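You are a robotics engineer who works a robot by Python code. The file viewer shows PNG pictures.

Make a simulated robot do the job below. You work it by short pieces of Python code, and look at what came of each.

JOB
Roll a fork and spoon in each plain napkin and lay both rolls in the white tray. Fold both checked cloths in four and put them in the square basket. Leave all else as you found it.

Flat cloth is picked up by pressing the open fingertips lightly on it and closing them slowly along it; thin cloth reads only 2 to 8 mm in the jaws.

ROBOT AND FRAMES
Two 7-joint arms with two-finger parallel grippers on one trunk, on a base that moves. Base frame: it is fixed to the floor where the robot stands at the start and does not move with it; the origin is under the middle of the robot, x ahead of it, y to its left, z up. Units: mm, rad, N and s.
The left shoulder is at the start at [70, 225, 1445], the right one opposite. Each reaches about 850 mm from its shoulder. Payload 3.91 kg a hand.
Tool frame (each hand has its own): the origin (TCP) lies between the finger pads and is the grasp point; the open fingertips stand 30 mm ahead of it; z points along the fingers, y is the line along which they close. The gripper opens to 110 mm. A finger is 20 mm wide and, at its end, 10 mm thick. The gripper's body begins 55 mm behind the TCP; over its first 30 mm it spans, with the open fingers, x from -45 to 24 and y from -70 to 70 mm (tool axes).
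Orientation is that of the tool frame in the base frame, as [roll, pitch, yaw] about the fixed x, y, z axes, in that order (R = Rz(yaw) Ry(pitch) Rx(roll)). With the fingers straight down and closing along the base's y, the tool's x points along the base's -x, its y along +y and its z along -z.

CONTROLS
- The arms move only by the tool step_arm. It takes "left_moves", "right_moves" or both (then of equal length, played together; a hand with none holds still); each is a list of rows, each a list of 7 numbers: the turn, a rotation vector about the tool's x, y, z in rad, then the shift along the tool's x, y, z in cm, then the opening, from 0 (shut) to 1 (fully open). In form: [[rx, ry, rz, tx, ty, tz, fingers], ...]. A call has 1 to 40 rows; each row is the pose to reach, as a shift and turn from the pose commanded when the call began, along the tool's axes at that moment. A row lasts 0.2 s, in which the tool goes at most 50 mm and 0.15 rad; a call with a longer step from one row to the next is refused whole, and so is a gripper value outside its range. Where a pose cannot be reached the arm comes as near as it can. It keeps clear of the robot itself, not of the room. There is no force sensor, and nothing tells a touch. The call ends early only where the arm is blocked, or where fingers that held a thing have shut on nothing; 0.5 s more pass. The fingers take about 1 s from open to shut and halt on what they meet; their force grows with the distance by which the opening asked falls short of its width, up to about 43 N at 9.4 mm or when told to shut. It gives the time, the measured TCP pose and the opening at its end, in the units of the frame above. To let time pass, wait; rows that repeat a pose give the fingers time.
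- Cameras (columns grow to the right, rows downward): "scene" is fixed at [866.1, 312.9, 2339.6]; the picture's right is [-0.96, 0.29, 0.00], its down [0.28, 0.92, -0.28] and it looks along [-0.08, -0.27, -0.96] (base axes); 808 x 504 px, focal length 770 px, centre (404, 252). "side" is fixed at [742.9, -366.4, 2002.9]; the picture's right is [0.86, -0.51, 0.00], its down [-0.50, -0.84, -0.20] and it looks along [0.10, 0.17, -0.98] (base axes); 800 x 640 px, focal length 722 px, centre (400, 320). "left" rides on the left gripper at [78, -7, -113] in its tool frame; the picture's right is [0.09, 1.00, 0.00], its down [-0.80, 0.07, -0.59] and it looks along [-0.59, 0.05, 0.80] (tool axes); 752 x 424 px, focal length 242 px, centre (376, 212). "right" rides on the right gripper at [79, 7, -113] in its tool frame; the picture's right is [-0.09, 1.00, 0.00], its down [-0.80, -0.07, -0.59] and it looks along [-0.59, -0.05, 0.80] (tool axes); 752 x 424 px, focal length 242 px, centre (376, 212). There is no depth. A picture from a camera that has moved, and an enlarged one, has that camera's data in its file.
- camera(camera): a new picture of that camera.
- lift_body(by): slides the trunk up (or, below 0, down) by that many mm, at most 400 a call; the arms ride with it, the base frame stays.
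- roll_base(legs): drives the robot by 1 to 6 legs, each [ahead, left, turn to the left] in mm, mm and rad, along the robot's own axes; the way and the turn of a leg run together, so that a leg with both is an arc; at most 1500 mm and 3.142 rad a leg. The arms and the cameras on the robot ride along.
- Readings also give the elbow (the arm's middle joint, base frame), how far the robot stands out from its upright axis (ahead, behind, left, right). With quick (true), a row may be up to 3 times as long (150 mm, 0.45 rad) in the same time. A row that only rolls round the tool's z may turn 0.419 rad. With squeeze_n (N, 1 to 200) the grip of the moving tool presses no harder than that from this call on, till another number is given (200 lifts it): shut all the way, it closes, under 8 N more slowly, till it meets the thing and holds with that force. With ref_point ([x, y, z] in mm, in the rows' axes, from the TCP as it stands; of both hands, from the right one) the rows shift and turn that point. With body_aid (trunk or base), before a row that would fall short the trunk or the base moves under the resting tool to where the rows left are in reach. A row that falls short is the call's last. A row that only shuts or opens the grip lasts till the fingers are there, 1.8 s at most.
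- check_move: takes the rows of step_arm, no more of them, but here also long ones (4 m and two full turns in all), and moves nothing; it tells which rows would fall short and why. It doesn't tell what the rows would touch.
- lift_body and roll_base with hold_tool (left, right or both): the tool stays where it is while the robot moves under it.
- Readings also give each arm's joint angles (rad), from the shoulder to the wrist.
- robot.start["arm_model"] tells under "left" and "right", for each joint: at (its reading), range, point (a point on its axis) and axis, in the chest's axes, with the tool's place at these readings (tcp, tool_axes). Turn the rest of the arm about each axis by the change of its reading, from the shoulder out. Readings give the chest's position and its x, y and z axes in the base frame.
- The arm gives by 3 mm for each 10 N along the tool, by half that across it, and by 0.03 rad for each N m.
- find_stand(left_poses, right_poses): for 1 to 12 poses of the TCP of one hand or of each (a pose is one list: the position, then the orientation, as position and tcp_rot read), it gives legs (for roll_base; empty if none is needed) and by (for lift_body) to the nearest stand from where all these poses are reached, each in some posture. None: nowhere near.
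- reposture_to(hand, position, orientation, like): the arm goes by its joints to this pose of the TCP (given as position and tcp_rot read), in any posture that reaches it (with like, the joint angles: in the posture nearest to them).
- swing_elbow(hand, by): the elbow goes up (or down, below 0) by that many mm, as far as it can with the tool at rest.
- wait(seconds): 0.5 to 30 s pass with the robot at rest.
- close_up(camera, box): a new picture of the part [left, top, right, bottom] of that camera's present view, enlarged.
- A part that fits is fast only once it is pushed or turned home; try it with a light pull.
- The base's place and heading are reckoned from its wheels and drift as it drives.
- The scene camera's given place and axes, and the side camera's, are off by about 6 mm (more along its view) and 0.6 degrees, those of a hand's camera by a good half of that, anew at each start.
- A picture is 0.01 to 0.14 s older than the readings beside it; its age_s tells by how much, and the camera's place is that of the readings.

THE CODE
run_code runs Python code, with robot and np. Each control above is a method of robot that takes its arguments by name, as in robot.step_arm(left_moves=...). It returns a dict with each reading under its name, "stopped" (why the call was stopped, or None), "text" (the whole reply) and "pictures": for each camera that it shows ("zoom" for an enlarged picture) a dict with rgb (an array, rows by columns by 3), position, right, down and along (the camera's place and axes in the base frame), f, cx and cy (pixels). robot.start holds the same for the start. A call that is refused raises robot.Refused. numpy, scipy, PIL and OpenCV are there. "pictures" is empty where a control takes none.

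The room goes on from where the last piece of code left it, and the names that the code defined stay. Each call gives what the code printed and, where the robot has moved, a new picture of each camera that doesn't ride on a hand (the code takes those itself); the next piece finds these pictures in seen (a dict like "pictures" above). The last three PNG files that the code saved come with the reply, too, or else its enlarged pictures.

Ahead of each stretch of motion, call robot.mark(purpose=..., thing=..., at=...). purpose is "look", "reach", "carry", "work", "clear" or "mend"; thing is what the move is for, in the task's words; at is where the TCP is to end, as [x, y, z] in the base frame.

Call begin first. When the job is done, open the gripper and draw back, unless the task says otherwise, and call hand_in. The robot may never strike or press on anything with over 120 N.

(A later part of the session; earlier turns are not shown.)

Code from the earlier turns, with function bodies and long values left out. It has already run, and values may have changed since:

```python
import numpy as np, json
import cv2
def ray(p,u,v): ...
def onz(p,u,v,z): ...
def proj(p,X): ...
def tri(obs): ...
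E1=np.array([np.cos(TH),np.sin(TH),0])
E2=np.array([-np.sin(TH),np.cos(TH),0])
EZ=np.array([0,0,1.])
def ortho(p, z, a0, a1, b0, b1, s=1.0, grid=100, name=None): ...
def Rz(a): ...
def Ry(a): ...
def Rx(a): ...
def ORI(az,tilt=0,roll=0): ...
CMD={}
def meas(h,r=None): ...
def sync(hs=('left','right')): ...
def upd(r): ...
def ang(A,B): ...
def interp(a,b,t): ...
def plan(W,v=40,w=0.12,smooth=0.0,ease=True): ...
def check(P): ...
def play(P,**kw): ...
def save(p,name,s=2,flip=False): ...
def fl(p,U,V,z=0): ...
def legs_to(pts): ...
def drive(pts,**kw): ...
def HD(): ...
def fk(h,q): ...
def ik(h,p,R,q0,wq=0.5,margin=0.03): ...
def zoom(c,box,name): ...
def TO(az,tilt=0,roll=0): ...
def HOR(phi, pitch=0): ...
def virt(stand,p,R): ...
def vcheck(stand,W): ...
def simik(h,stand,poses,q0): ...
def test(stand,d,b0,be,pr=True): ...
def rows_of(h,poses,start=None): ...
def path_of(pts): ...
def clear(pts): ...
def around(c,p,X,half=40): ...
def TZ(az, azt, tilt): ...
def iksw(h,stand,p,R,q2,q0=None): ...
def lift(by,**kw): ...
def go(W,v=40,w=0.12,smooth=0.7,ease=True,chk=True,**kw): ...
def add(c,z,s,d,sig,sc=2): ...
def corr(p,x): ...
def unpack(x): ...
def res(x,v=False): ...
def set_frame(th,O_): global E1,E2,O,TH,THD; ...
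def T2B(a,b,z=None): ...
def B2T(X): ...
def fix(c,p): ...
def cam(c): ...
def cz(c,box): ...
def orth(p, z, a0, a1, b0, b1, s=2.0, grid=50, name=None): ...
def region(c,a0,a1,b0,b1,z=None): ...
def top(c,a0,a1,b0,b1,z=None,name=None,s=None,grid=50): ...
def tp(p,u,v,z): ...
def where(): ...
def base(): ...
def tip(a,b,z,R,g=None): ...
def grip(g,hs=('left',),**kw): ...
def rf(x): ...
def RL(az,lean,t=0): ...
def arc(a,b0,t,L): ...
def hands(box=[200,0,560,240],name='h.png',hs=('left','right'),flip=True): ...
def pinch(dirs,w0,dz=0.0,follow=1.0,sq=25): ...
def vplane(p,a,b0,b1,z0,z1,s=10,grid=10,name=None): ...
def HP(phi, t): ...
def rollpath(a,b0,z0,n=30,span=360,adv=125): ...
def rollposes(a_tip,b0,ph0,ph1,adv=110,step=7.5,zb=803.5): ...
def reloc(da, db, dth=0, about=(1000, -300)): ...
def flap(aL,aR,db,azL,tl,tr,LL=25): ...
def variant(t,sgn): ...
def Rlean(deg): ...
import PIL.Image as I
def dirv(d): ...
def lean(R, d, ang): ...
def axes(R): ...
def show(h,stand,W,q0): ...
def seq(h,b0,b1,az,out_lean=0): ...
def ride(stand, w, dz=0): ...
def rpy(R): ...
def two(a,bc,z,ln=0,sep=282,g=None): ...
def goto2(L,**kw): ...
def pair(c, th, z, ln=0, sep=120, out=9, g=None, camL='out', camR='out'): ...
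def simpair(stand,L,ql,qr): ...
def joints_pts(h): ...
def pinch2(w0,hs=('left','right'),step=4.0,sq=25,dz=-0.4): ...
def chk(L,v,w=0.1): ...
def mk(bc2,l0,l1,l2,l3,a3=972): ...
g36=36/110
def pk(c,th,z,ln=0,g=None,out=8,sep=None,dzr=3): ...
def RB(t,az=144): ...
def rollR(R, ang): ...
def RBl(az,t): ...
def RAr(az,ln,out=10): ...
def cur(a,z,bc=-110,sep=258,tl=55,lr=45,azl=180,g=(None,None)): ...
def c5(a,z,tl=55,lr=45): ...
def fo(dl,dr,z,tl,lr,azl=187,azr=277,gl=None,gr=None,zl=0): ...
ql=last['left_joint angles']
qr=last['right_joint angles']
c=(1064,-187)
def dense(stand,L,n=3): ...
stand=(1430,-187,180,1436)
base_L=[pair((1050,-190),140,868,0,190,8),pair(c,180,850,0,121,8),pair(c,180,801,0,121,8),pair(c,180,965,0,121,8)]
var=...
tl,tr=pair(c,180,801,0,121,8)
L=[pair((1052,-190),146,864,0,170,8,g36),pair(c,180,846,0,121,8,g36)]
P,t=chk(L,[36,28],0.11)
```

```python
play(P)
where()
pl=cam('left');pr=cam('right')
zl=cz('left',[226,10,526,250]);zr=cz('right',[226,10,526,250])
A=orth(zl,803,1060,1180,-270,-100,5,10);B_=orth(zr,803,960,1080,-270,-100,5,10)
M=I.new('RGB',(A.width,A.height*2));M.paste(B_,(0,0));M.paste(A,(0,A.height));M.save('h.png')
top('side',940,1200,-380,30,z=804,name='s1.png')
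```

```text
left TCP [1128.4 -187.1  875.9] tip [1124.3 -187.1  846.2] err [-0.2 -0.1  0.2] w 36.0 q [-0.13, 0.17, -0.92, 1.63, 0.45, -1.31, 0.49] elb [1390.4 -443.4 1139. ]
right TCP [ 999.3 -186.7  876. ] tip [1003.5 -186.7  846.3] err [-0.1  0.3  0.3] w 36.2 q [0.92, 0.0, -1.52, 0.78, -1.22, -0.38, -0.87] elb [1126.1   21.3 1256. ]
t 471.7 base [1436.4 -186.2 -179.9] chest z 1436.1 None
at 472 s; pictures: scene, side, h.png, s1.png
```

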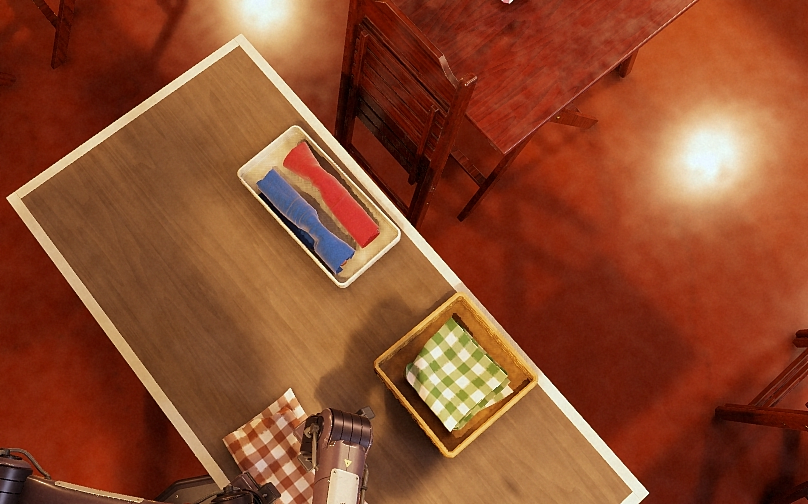

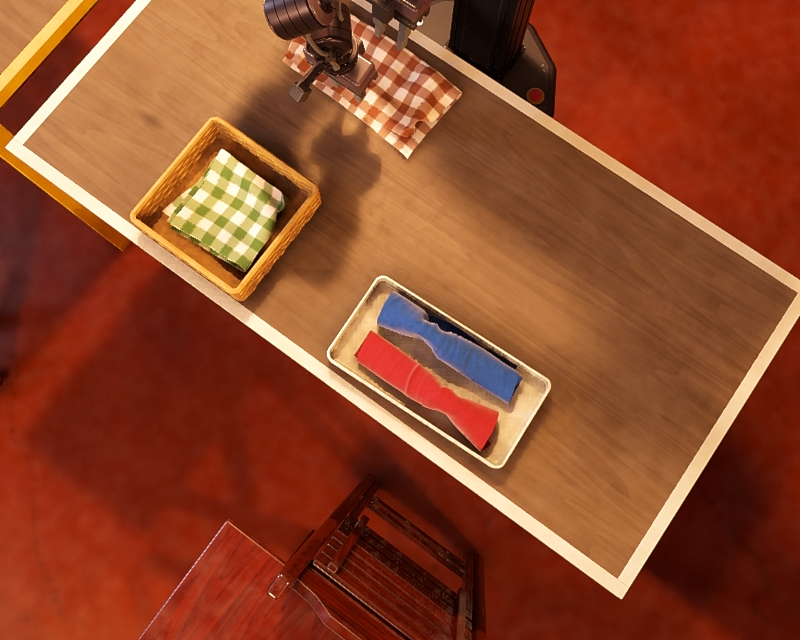

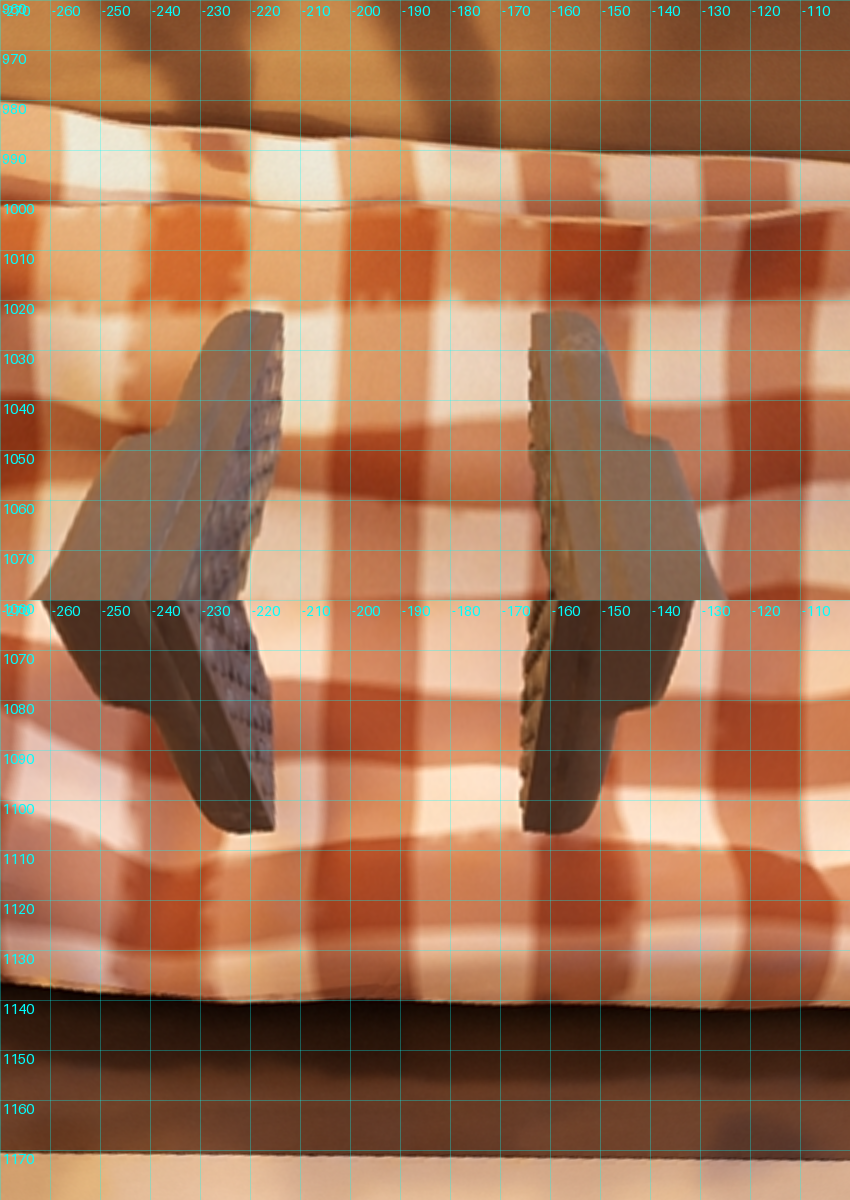

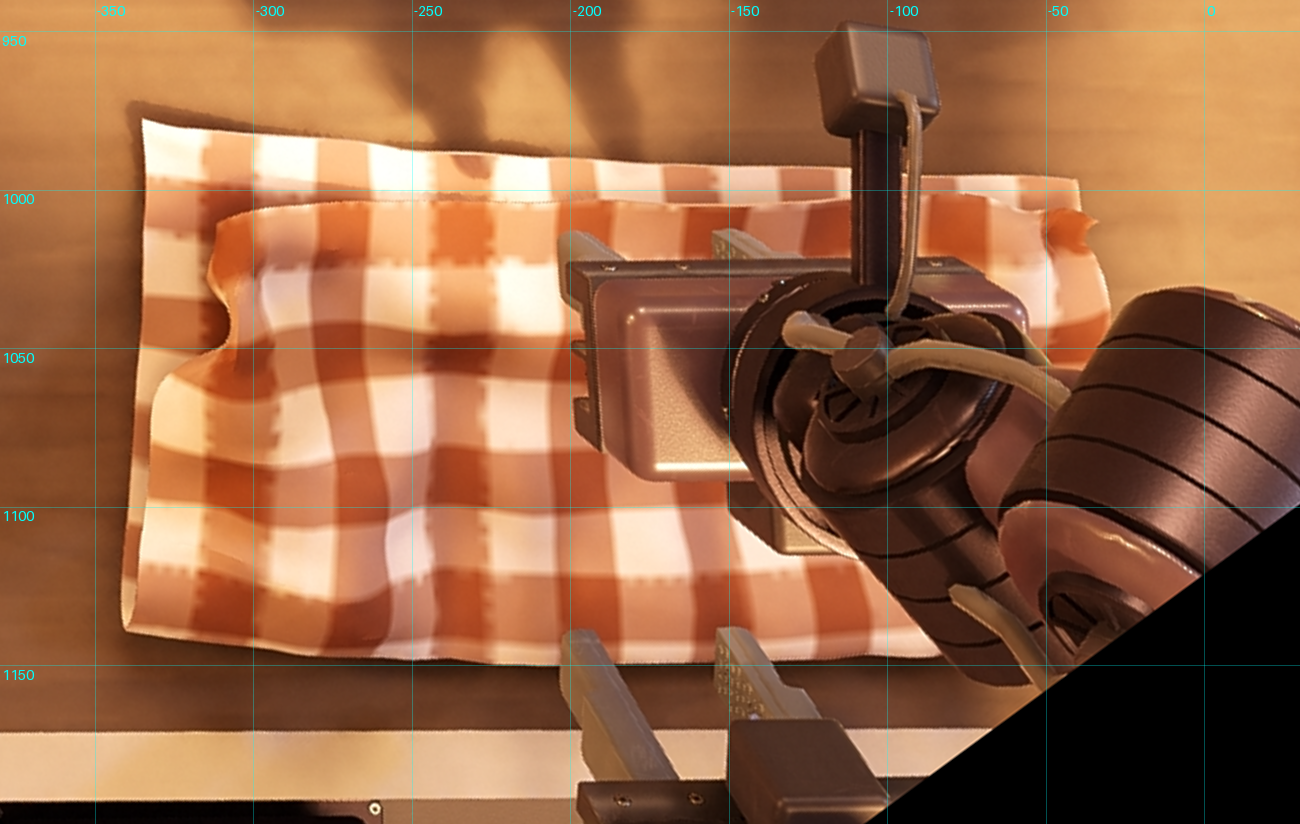

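```python
cN=np.array([1119,-186.5]);cF=np.array([1004.5,-185.0])
c4=(cN+cF)/2;sep4=float(np.linalg.norm(cF-cN));th4=float(np.degrees(np.arctan2(*(cF-cN)[::-1])))
print(c4,sep4,th4)
g38=38/110
L=[pair(c4,th4,812,0,sep4,8,g38),pair(c4,th4,801.0,0,sep4,8,g38)]
robot.mark(purpose='reach',thing='orange checked cloth (centre line of the strip)',at=L[-1][1][0].tolist())
goto2(L,v=[18,6],w=0.1)
where()
ps=hands([270,40,480,170],'h.png')
```

```text
[1061.8 -185.8] 114.50982490598787 179.24944320363574
left TCP [1123.6 -186.6  832.8] tip [1119.3 -186.5  803.1] err [ 0.4 -0.1  2.1] w 36.0 q [-0.14, 0.1, -0.84, 1.46, 0.38, -1.17, 0.48] elb [1392.8 -423.6 1138. ]
right TCP [1000.2 -185.5  833. ] tip [1004.4 -185.5  803.3] err [-0.2 -0.5  2.3] w 36.2 q [0.87, -0.12, -1.57, 0.51, -1.1, -0.32, -1.01] elb [1138.7  -14.  1247. ]
t 473.0 base [1436.4 -186.2 -179.9] chest z 1436.4 None
at 473 s; pictures: scene, side, h.png
```

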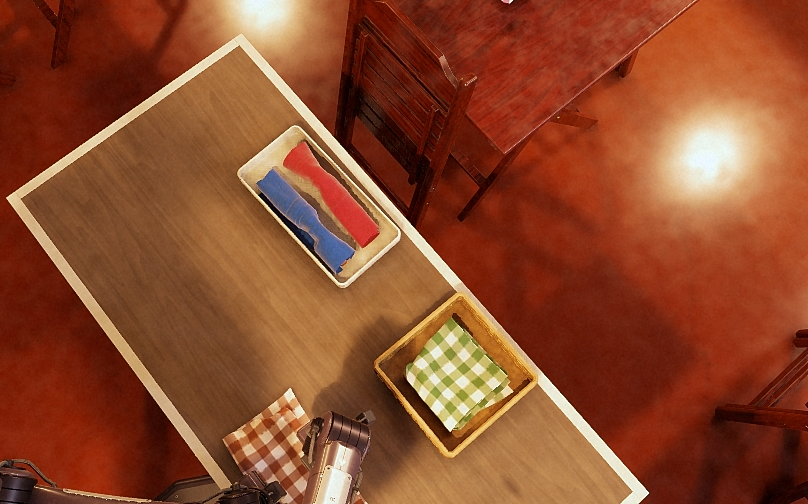

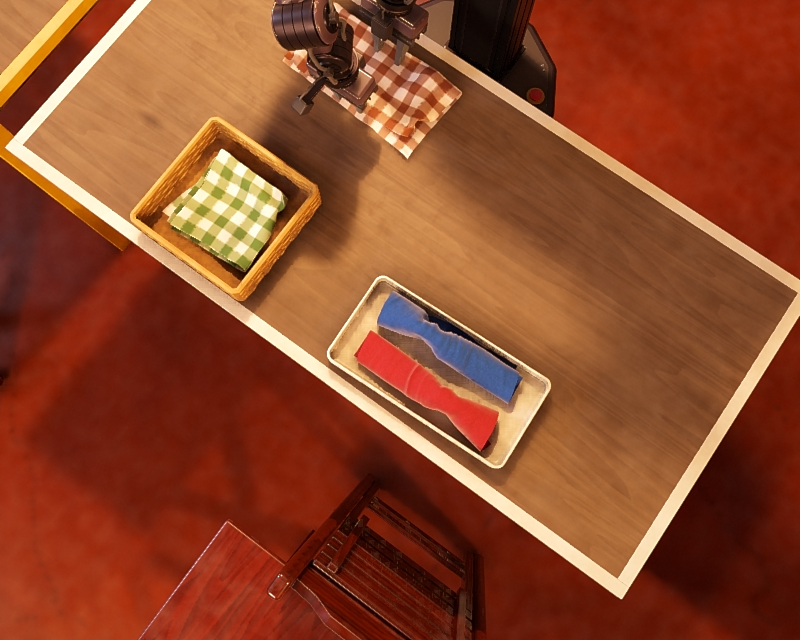

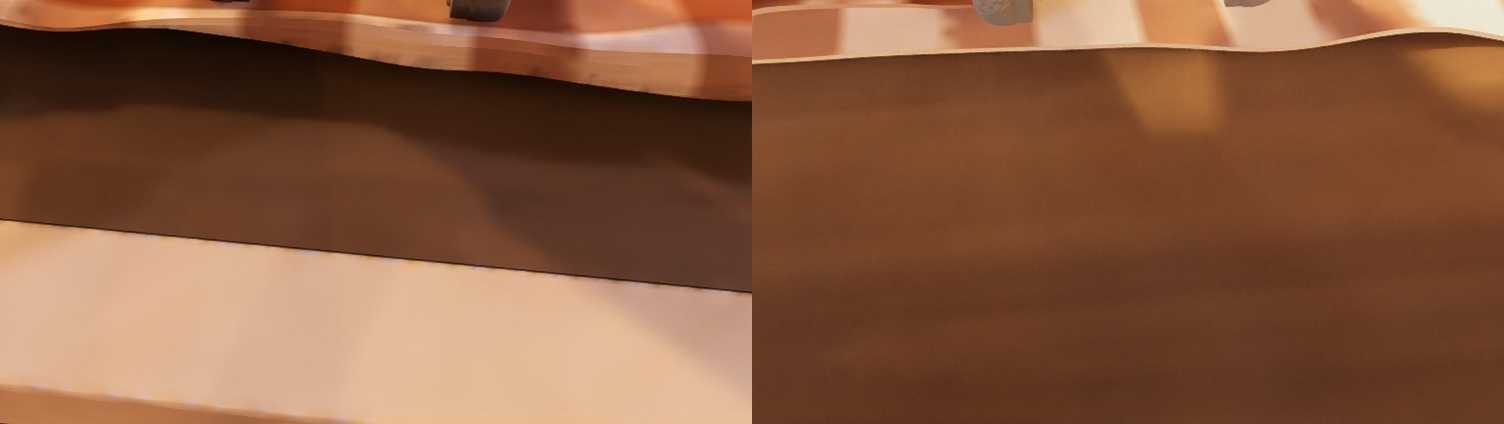

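```python
ps=hands([290,120,470,222],'h.png')
where()
```

```text
left TCP [1123.6 -186.6  832.8] tip [1119.3 -186.5  803.1] err [ 0.4 -0.1  2.1] w 36.0 q [-0.14, 0.1, -0.84, 1.46, 0.38, -1.17, 0.48] elb [1392.8 -423.6 1138. ]
right TCP [1000.2 -185.5  833. ] tip [1004.4 -185.5  803.3] err [-0.2 -0.5  2.3] w 36.2 q [0.87, -0.12, -1.57, 0.51, -1.1, -0.32, -1.01] elb [1138.7  -14.  1247. ]
t 473.0 base [1436.4 -186.2 -179.9] chest z 1436.4 None
at 473 s; pictures: h.png
```

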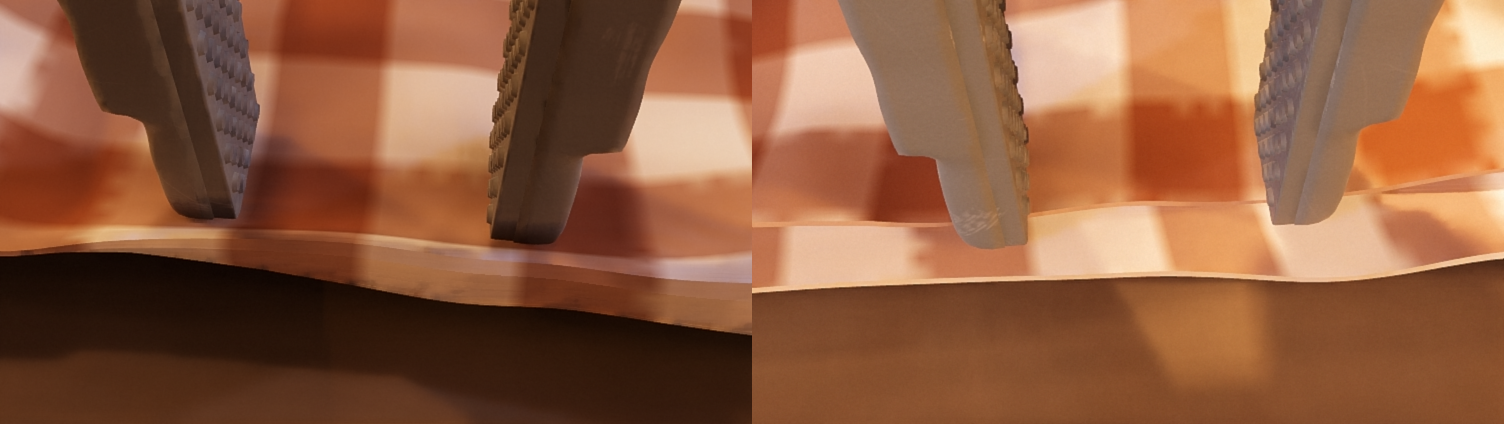

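```python
robot.mark(purpose='work',thing='orange checked cloth (pinch the centre line)',at=CMD['right'][0].tolist())
pinch2(36,step=4,dz=-0.2)
where()
ps=hands([290,120,470,222],'h.png')
```

```text
left TCP [1122.8 -185.7  832.7] tip [1118.6 -185.5  803. ] err [-0.4  0.8  2.2] w 2.0 q [-0.14, 0.1, -0.84, 1.46, 0.37, -1.17, 0.48] elb [1393.2 -422.7 1137. ]
right TCP [ 999.6 -185.9  833. ] tip [1003.8 -186.   803.3] err [-0.7 -1.   2.5] w 2.5 q [0.87, -0.12, -1.57, 0.52, -1.1, -0.31, -1.01] elb [1139.1  -13.1 1246. ]
t 482.2 base [1436.4 -186.2 -179.9] chest z 1436.2 None
at 482 s; pictures: scene, side, h.png
```

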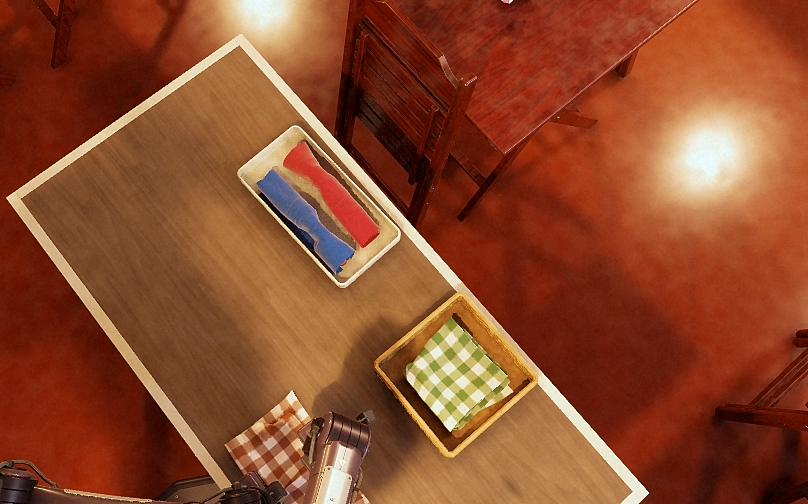

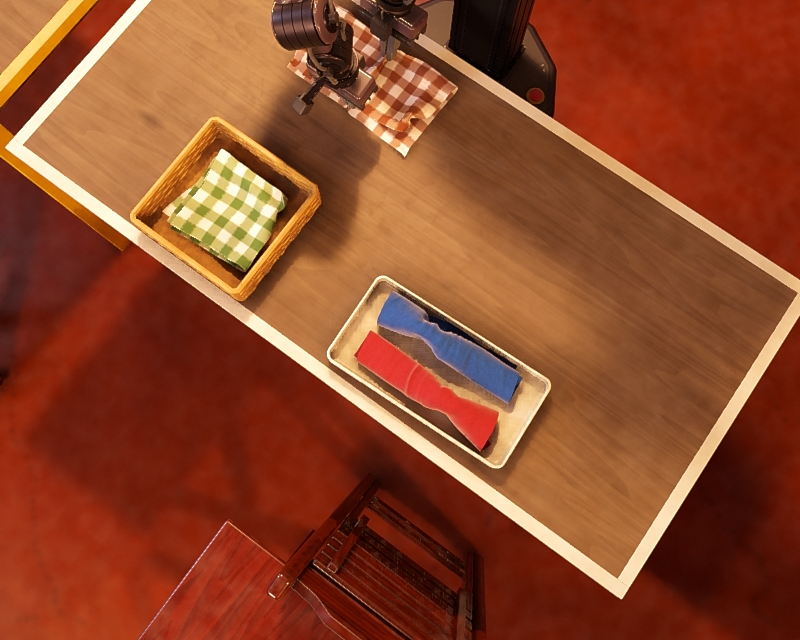

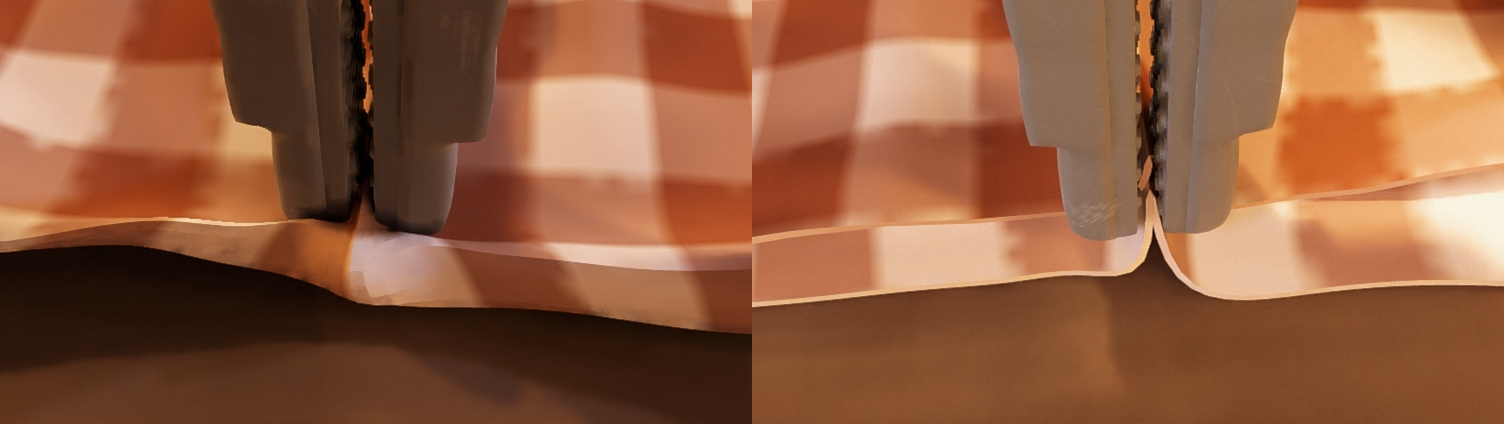

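```python
L=[pair(c4,th4,815,0,sep4,8,0),pair(c4,th4,872,0,sep4,8,0)]
robot.mark(purpose='work',thing='orange checked cloth (second fold)',at=pair(c4,th4,965,0,sep4,8,0)[1][0].tolist())
goto2(L,v=[8,16],w=0.1,squeeze_n=200)
where()
ps=hands([226,40,526,230],'h.png')
top('side',940,1200,-380,30,z=804,name='s1.png')
```

```text
left TCP [1123.2 -186.5  901.6] tip [1119.  -186.3  871.9] err [ 0.   0.  -0.1] w 2.0 q [-0.11, 0.19, -0.93, 1.71, 0.46, -1.38, 0.48] elb [1385.8 -451.2 1139. ]
right TCP [1000.4 -186.4  901.1] tip [1004.6 -186.5  871.4] err [ 0.1 -1.4 -0.6] w 2.2 q [0.94, 0.05, -1.49, 0.91, -1.29, -0.4, -0.79] elb [1121.    36.8 1261. ]
t 484.5 base [1436.4 -186.2 -179.9] chest z 1436.1 None
at 485 s; pictures: scene, side, h.png, s1.png
```

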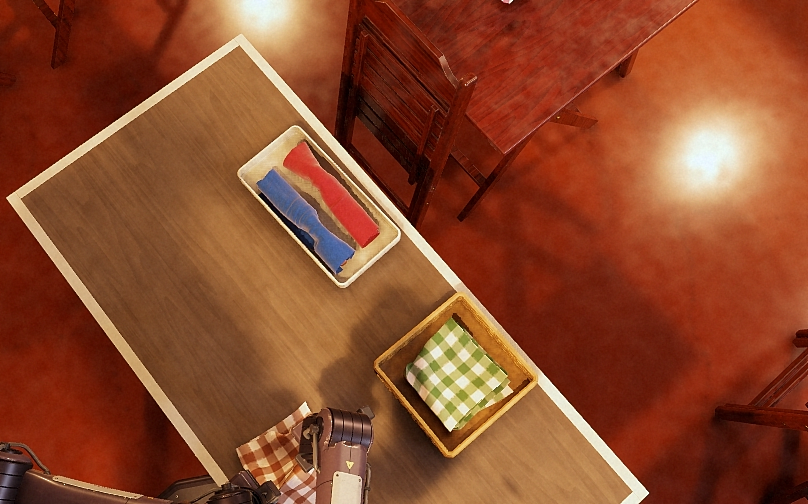

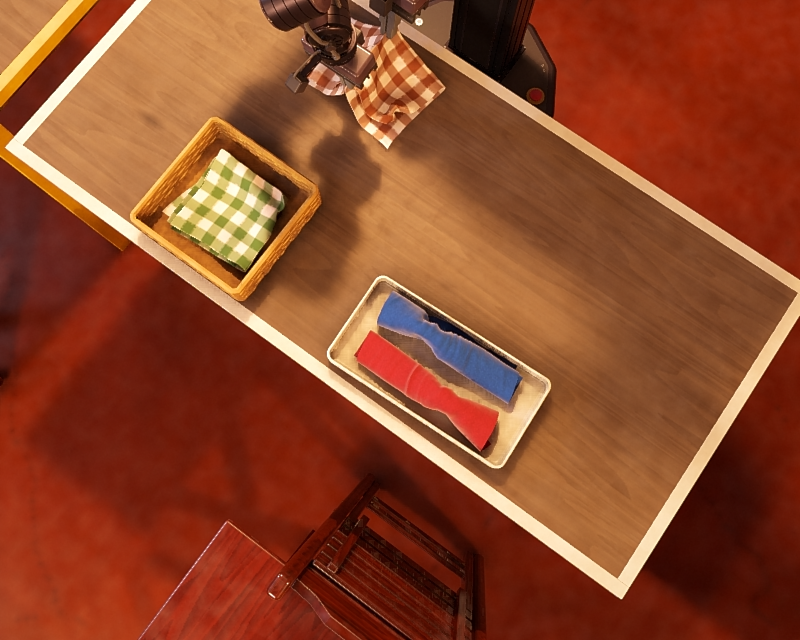

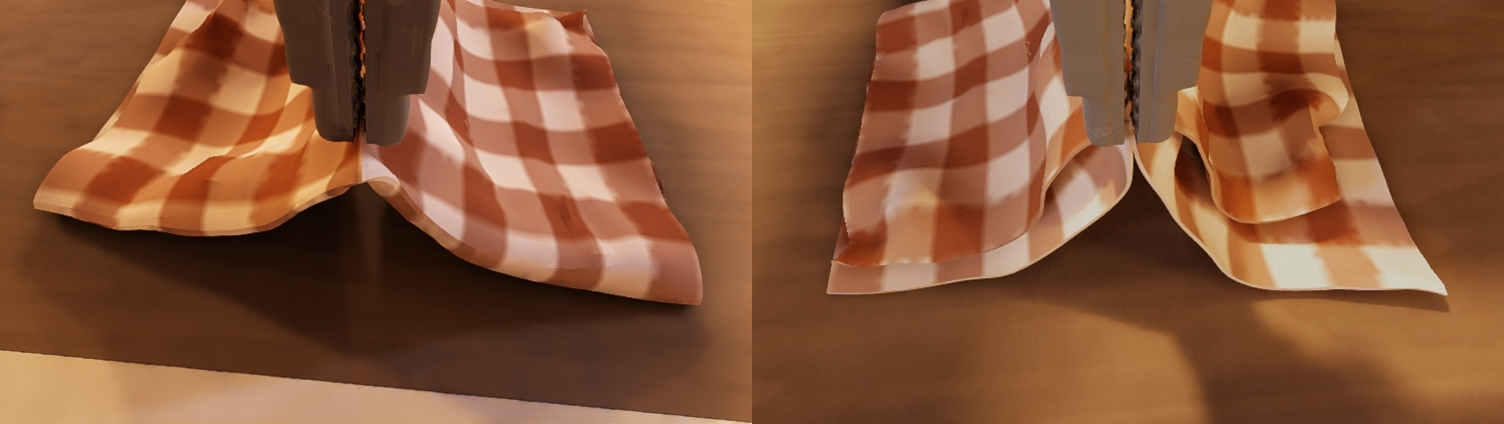

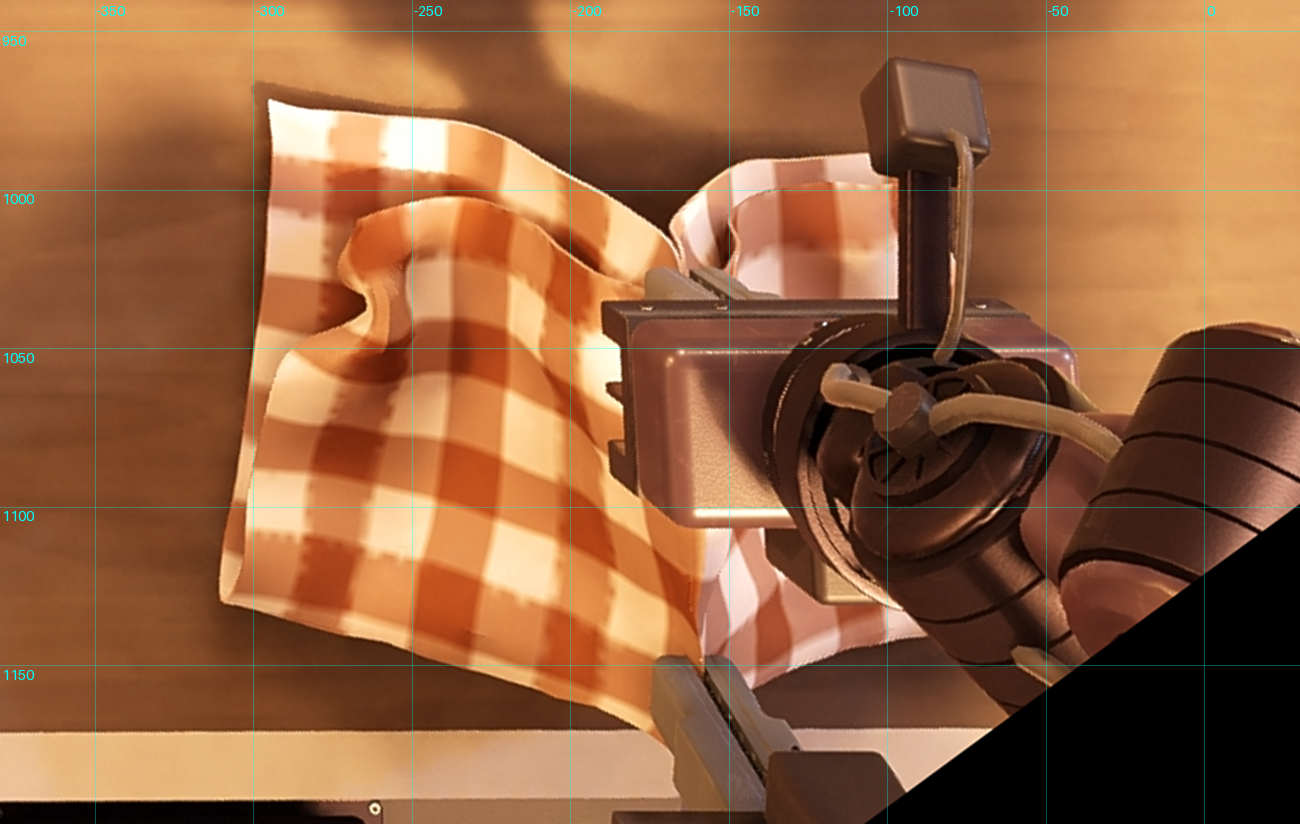

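```python
L=[pair(c4,th4,968,0,sep4,8,0)]
goto2(L,v=[18],w=0.1)
where()
ps=hands([226,40,526,230],'h.png')
p=cam('side');uv=proj(p,T2B(1060,-187,880));print(uv)
z=cz('side',[int(uv[0]-75),max(0,int(uv[1]-60)),int(uv[0]+75),max(0,int(uv[1]-60))+120]);I.fromarray(z['rgb']).save('s1.png')
```

```text
left TCP [1123.1 -186.6  997.8] tip [1118.8 -186.4  968.1] err [-0.1 -0.   0.1] w 2.0 q [0.04, 0.3, -1.06, 1.98, 0.52, -1.67, 0.56] elb [1345.3 -480.1 1145. ]
right TCP [1000.1 -185.4  996.9] tip [1004.3 -185.6  967.2] err [-0.3 -0.5 -0.8] w 2.2 q [1.22, 0.15, -1.66, 1.26, -1.38, -0.16, -0.46] elb [1084.9   66.2 1331. ]
t 486.5 base [1436.4 -186.2 -179.9] chest z 1435.9 None
[366.3  55.8]
at 488 s; pictures: scene, side, h.png, s1.png
```

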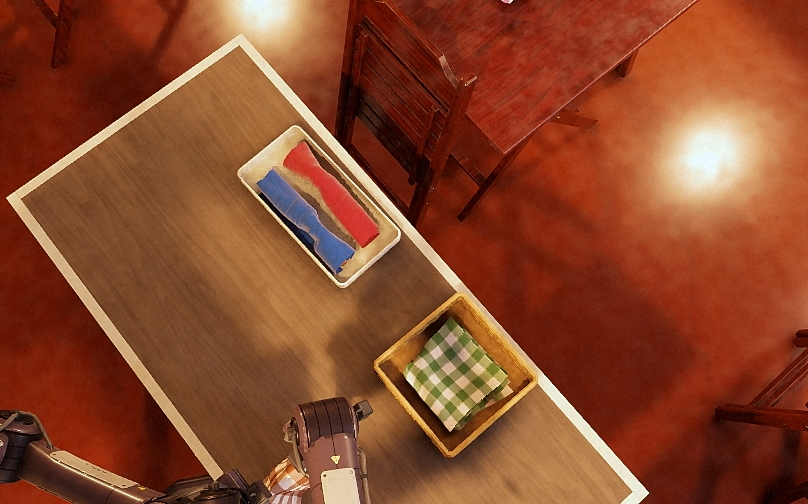

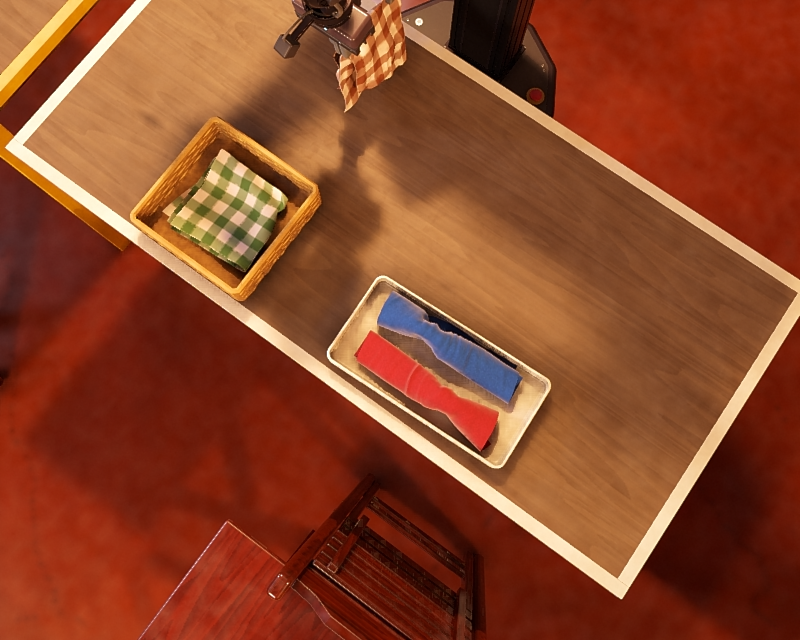

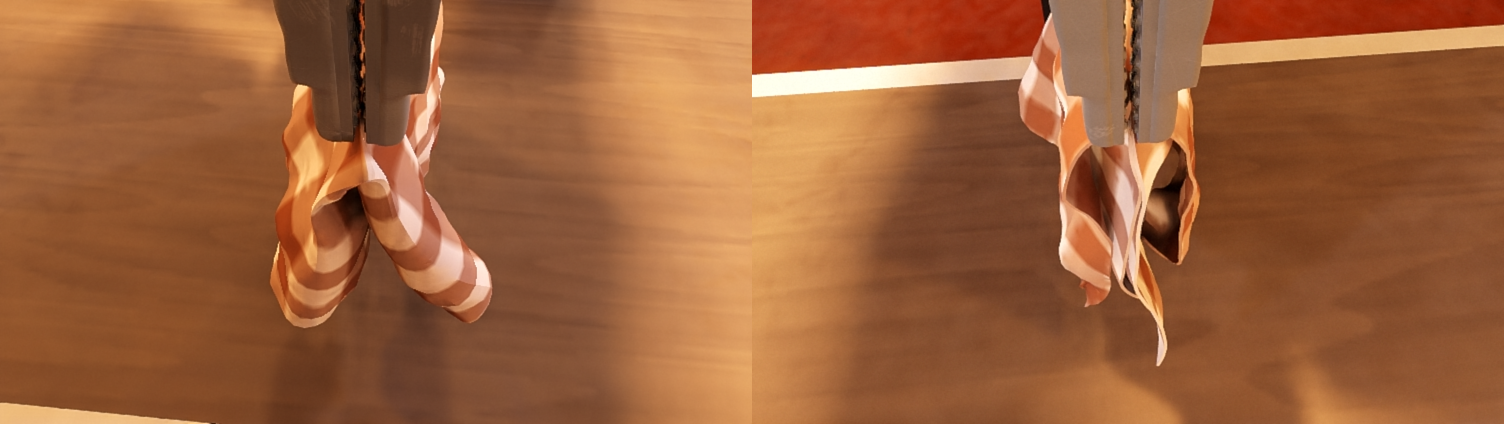

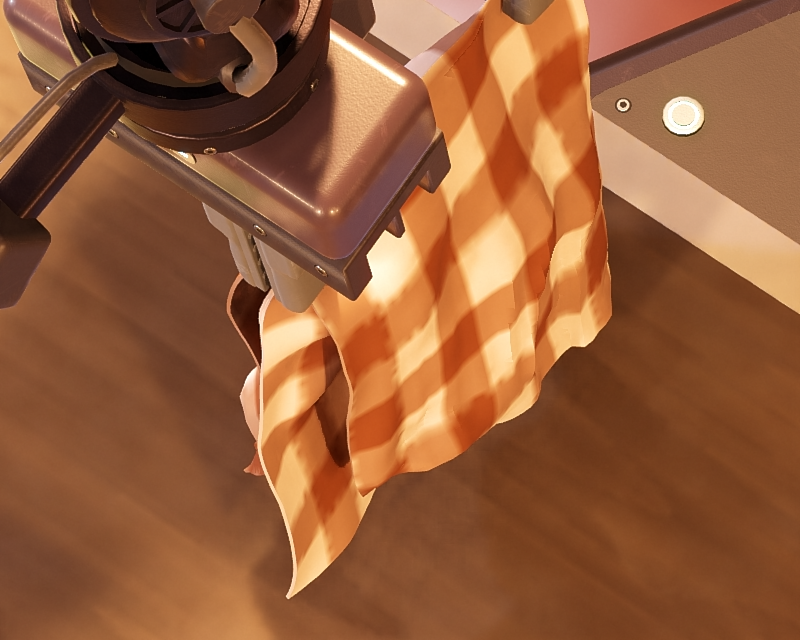

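```python
z=cz('side',[335,35,415,115]);I.fromarray(z['rgb']).resize((1000,int(1000*z['rgb'].shape[0]/z['rgb'].shape[1])),I.LANCZOS).save('s1.png')
ps=hands([326,70,426,170],'h.png',hs=('right',))
orth_b=None
p=z
# view onto the vertical plane b=-200
def vert(p,b,a0,a1,z0,z1,s=5,name='v.png'):
    H=int((z1-z0)*s);W=int((a1-a0)*s)
    aa=a0+(np.arange(W)+.5)/s;zz=z1-(np.arange(H)+.5)/s
    A,Z=np.meshgrid(aa,zz);X=O+A[...,None]*E1+b*E2+Z[...,None]*EZ
    uv=proj(p,X)-0.5
    J=I.fromarray(cv2.remap(p['rgb'],uv[...,0].astype('f4'),uv[...,1].astype('f4'),cv2.INTER_CUBIC))
    J.save(name)
z2=cz('side',[320,0,430,120])
vert(z2,-200,950,1170,770,990,4,'v.png')
```

```text
at 488 s; pictures: s1.png, h.png, v.png
```

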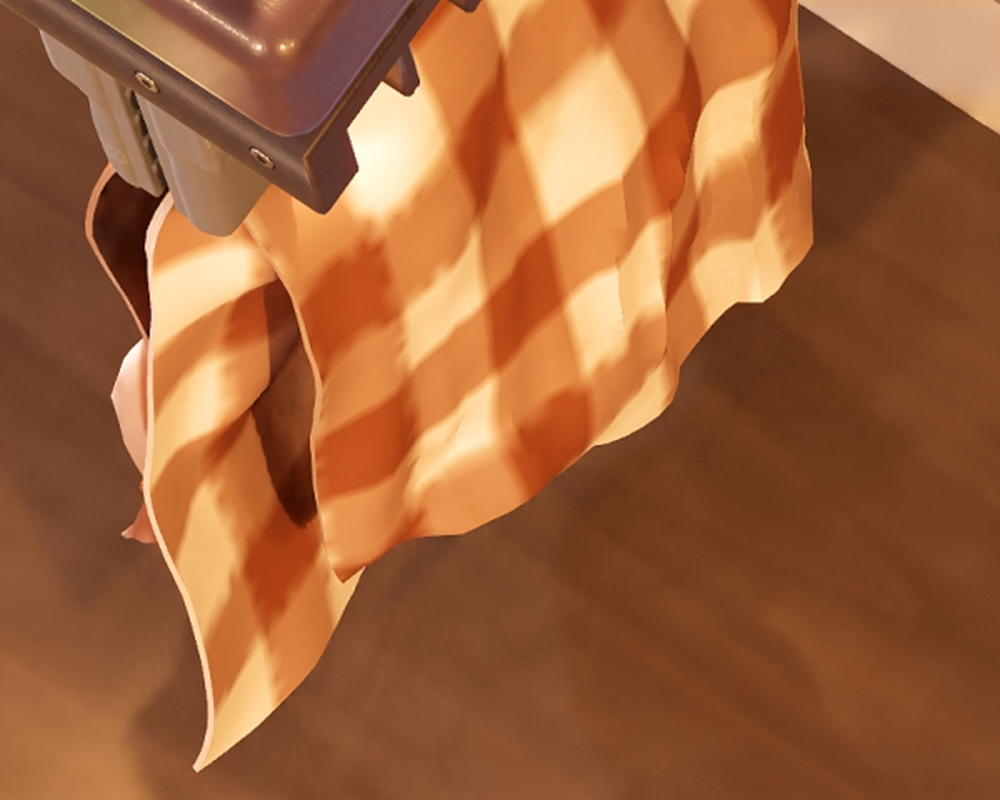

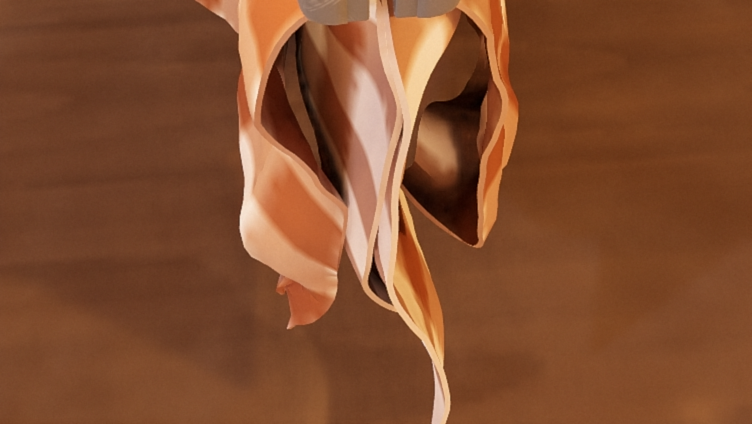

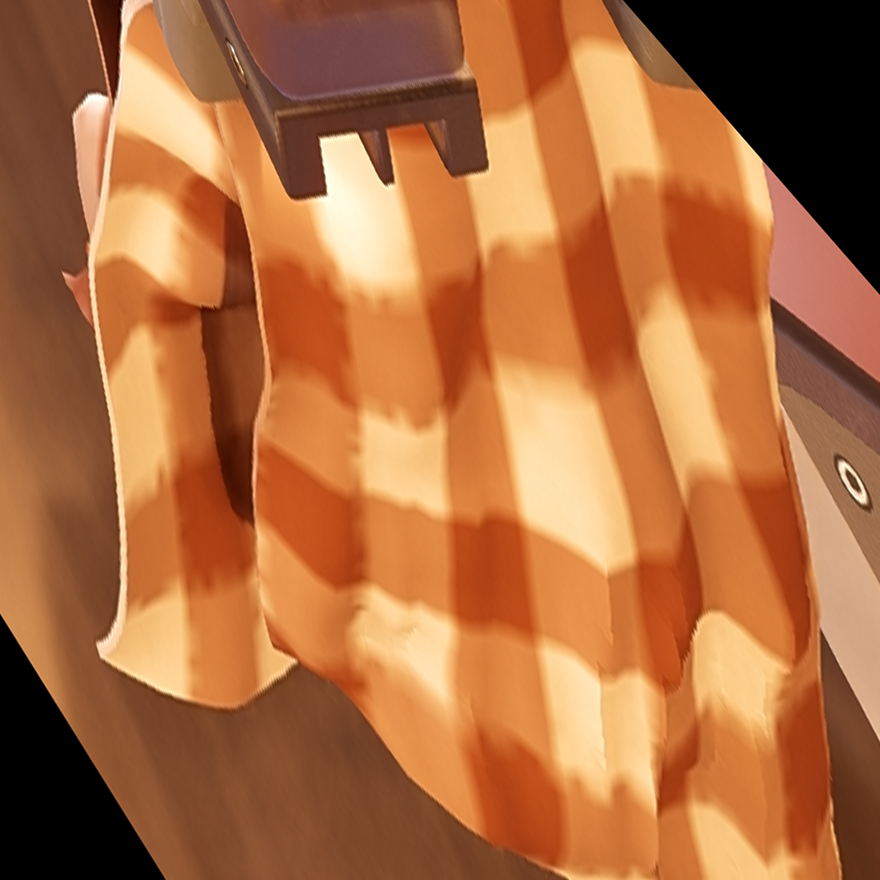

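```python
L=[pair((1020,-185),135,988,6,sep4,8,0),pair((950,-182),90,1010,18,sep4,8,0),pair((915,-182),90,1022,20,sep4,8,0)]
P,t=chk(L,[30,30,26],0.13);print(len(P['left']),t)
print([round(np.linalg.norm((P['left'][i][0]+30*P['left'][i][1][:,2])-(P['right'][i][0]+30*P['right'][i][1][:,2])),1) for i in range(len(P['left']))])
assert 'every row' in t
robot.mark(purpose='carry',thing='orange checked cloth',at=pk((774,-135),90,845,16)[1][0].tolist())
play(P)
where()
ps=hands([226,40,526,230],'h.png')
p=cam('side');uv=proj(p,T2B(915,-182,940));print(uv)
z=cz('side',[int(uv[0]-75),max(0,int(uv[1]-60)),int(uv[0]+75),max(0,int(uv[1]-60))+120]);I.fromarray(z['rgb']).save('s1.png')
```

```text
15 left hand would fall short: row 7, 8, 9, 10, 11, 12, 13, 14, 15 (row 7: the arm would meet the robot's body; short by 14.0 mm and 0.122 rad; the last pose is in reach with the trunk moved by -200.0 mm; with body_aid the robot looks for a place from which the rows are in reach)
[np.float64(111.6), np.float64(107.8), np.float64(105.7), np.float64(105.7), np.float64(107.6), np.float64(111.2), np.float64(111.8), np.float64(108.2), np.float64(105.8), np.float64(105.2), np.float64(106.5), np.float64(109.6), np.float64(113.3), np.float64(114.5), np.float64(114.5)]
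Traceback (most recent call last):
  File "code176", line 5, in <module>
    assert 'every row' in t
           ^^^^^^^^^^^^^^^^
AssertionError
at 488 s; pictures: scene, side
```

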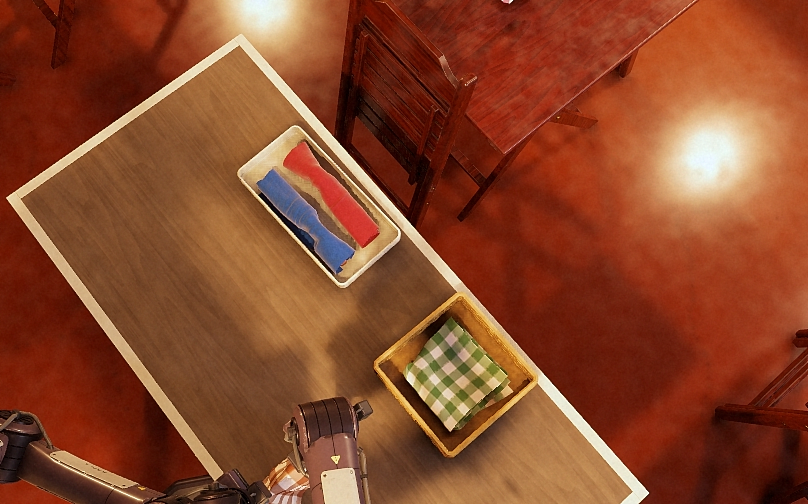

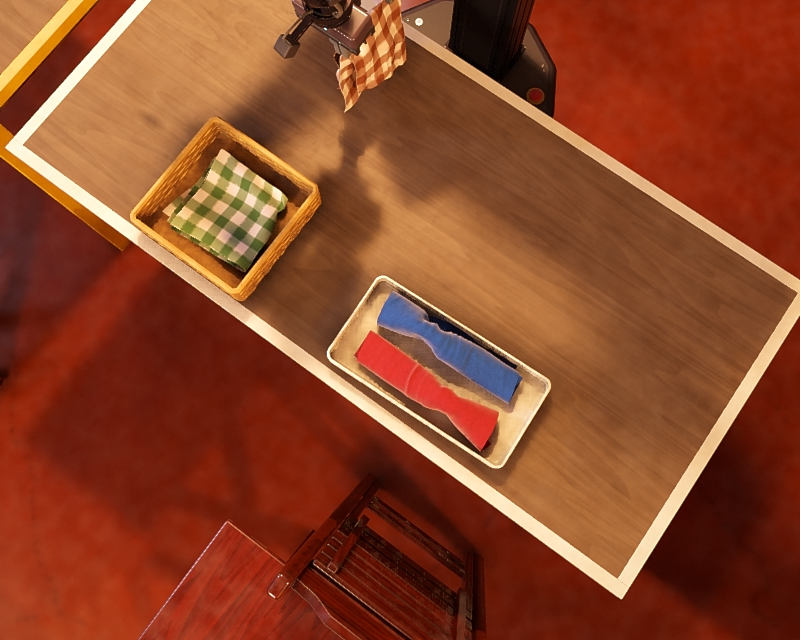

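```python
def turnpath(keys,n=3,sep=None):
    # keys: (a,b,th,z,ln)
    K=np.array(keys,float);L=[]
    for k in range(len(K)-1):
        for t in np.linspace(0,1,n+1)[1:]:
            x=K[k]*(1-t)+K[k+1]*t;L.append(pair((x[0],x[1]),x[2],x[3],x[4],sep or sep4-2,8,0))
    return L
k0=(c4[0],c4[1],th4,968,0)
V={'left':[k0,(1030,-215,135,975,0),(990,-230,90,985,8),(915,-200,90,1022,20)],
'left2':[k0,(1010,-235,140,975,0),(950,-250,90,1000,12),(915,-215,90,1022,20)],
'far':[k0,(975,-200,150,980,0),(910,-200,90,1010,14),(900,-195,90,1022,20)],
'far2':[k0,(985,-220,150,980,4),(915,-220,90,1020,20)],
'right':[k0,(1030,-150,135,975,0),(970,-130,90,1000,14),(915,-150,90,1022,20)],
'lean':[k0,(1000,-200,140,985,14),(915,-200,90,1022,24)]}
PP={}
for k,v in V.items():
    L=turnpath(v);P,t=chk(L,32,0.13);PP[k]=P;print(k,len(P['left']),t[:230])
```

```text
left 16 every row is in reach
left2 15 every row is in reach
far 15 left hand would fall short: row 6, 7, 8, 9, 10, 11, 12, 13, 14, 15 (row 6: the arm would meet the robot's body; short by 14.0 mm and 0.122 rad; another posture of the arm reaches the last pose; with body_aid the robot looks for a 
far2 14 left hand would fall short: row 6, 7, 8, 9, 10, 11, 12, 13, 14 (row 6: the arm would meet the robot's body; short by 7.0 mm and 0.07 rad; another posture of the arm reaches the last pose; with body_aid the robot looks for a place 
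right 16 every row is in reach
lean 14 every row is in reach
at 488 s; pictures: scene, side
```

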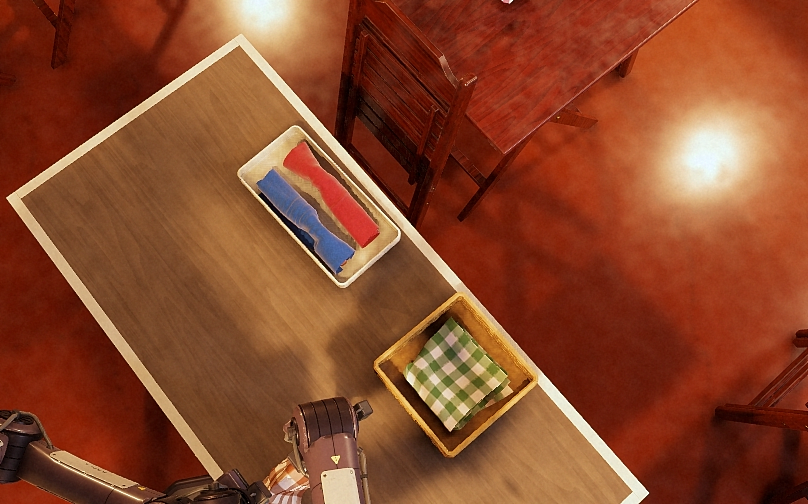

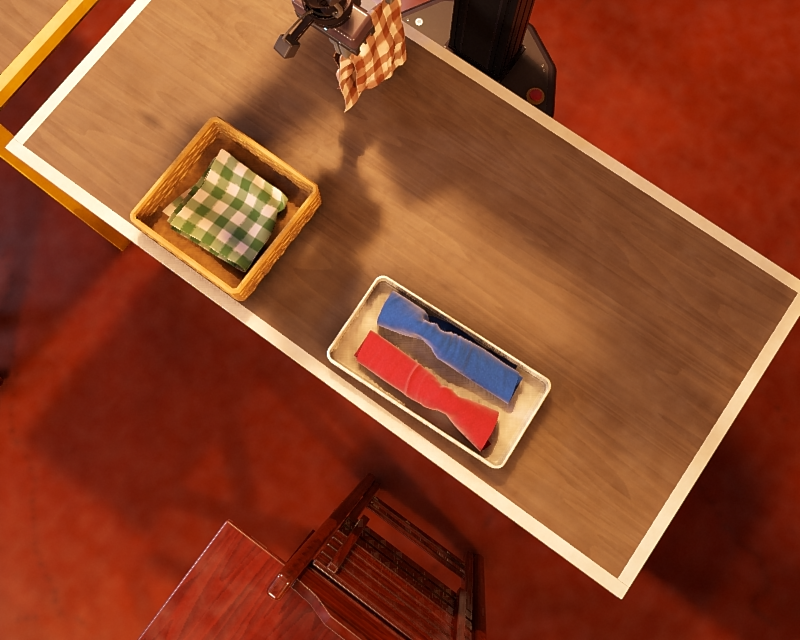

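```python
robot.mark(purpose='carry',thing='orange checked cloth',at=pk((774,-135),90,845,16)[1][0].tolist())
play(PP['lean'])
where()
ps=hands([226,40,526,230],'h.png')
p=cam('side');uv=proj(p,T2B(915,-200,940));print(uv)
z=cz('side',[int(uv[0]-75),max(0,int(uv[1]-60)),int(uv[0]+75),max(0,int(uv[1]-60))+120]);I.fromarray(z['rgb']).save('s1.png')
```

```text
left TCP [ 927.6 -260.  1049.4] tip [ 915.5 -255.8 1022.3] err [0.6 0.5 0.3] w 2.0 q [0.07, 0.04, -0.26, 1.82, -0.55, -1.42, -0.77] elb [1325.3 -415.1 1138. ]
right TCP [ 926.9 -139.9 1048.6] tip [ 914.9 -144.1 1021.5] err [-0.1 -0.3 -0.5] w 2.2 q [1.02, 0.54, -1.36, 1.7, -1.11, -0.74, 0.82] elb [1135.   177.4 1299. ]
t 491.9 base [1436.4 -186.2 -179.9] chest z 1435.6 None
[317.1 106.2]
at 493 s; pictures: scene, side, h.png, s1.png
```

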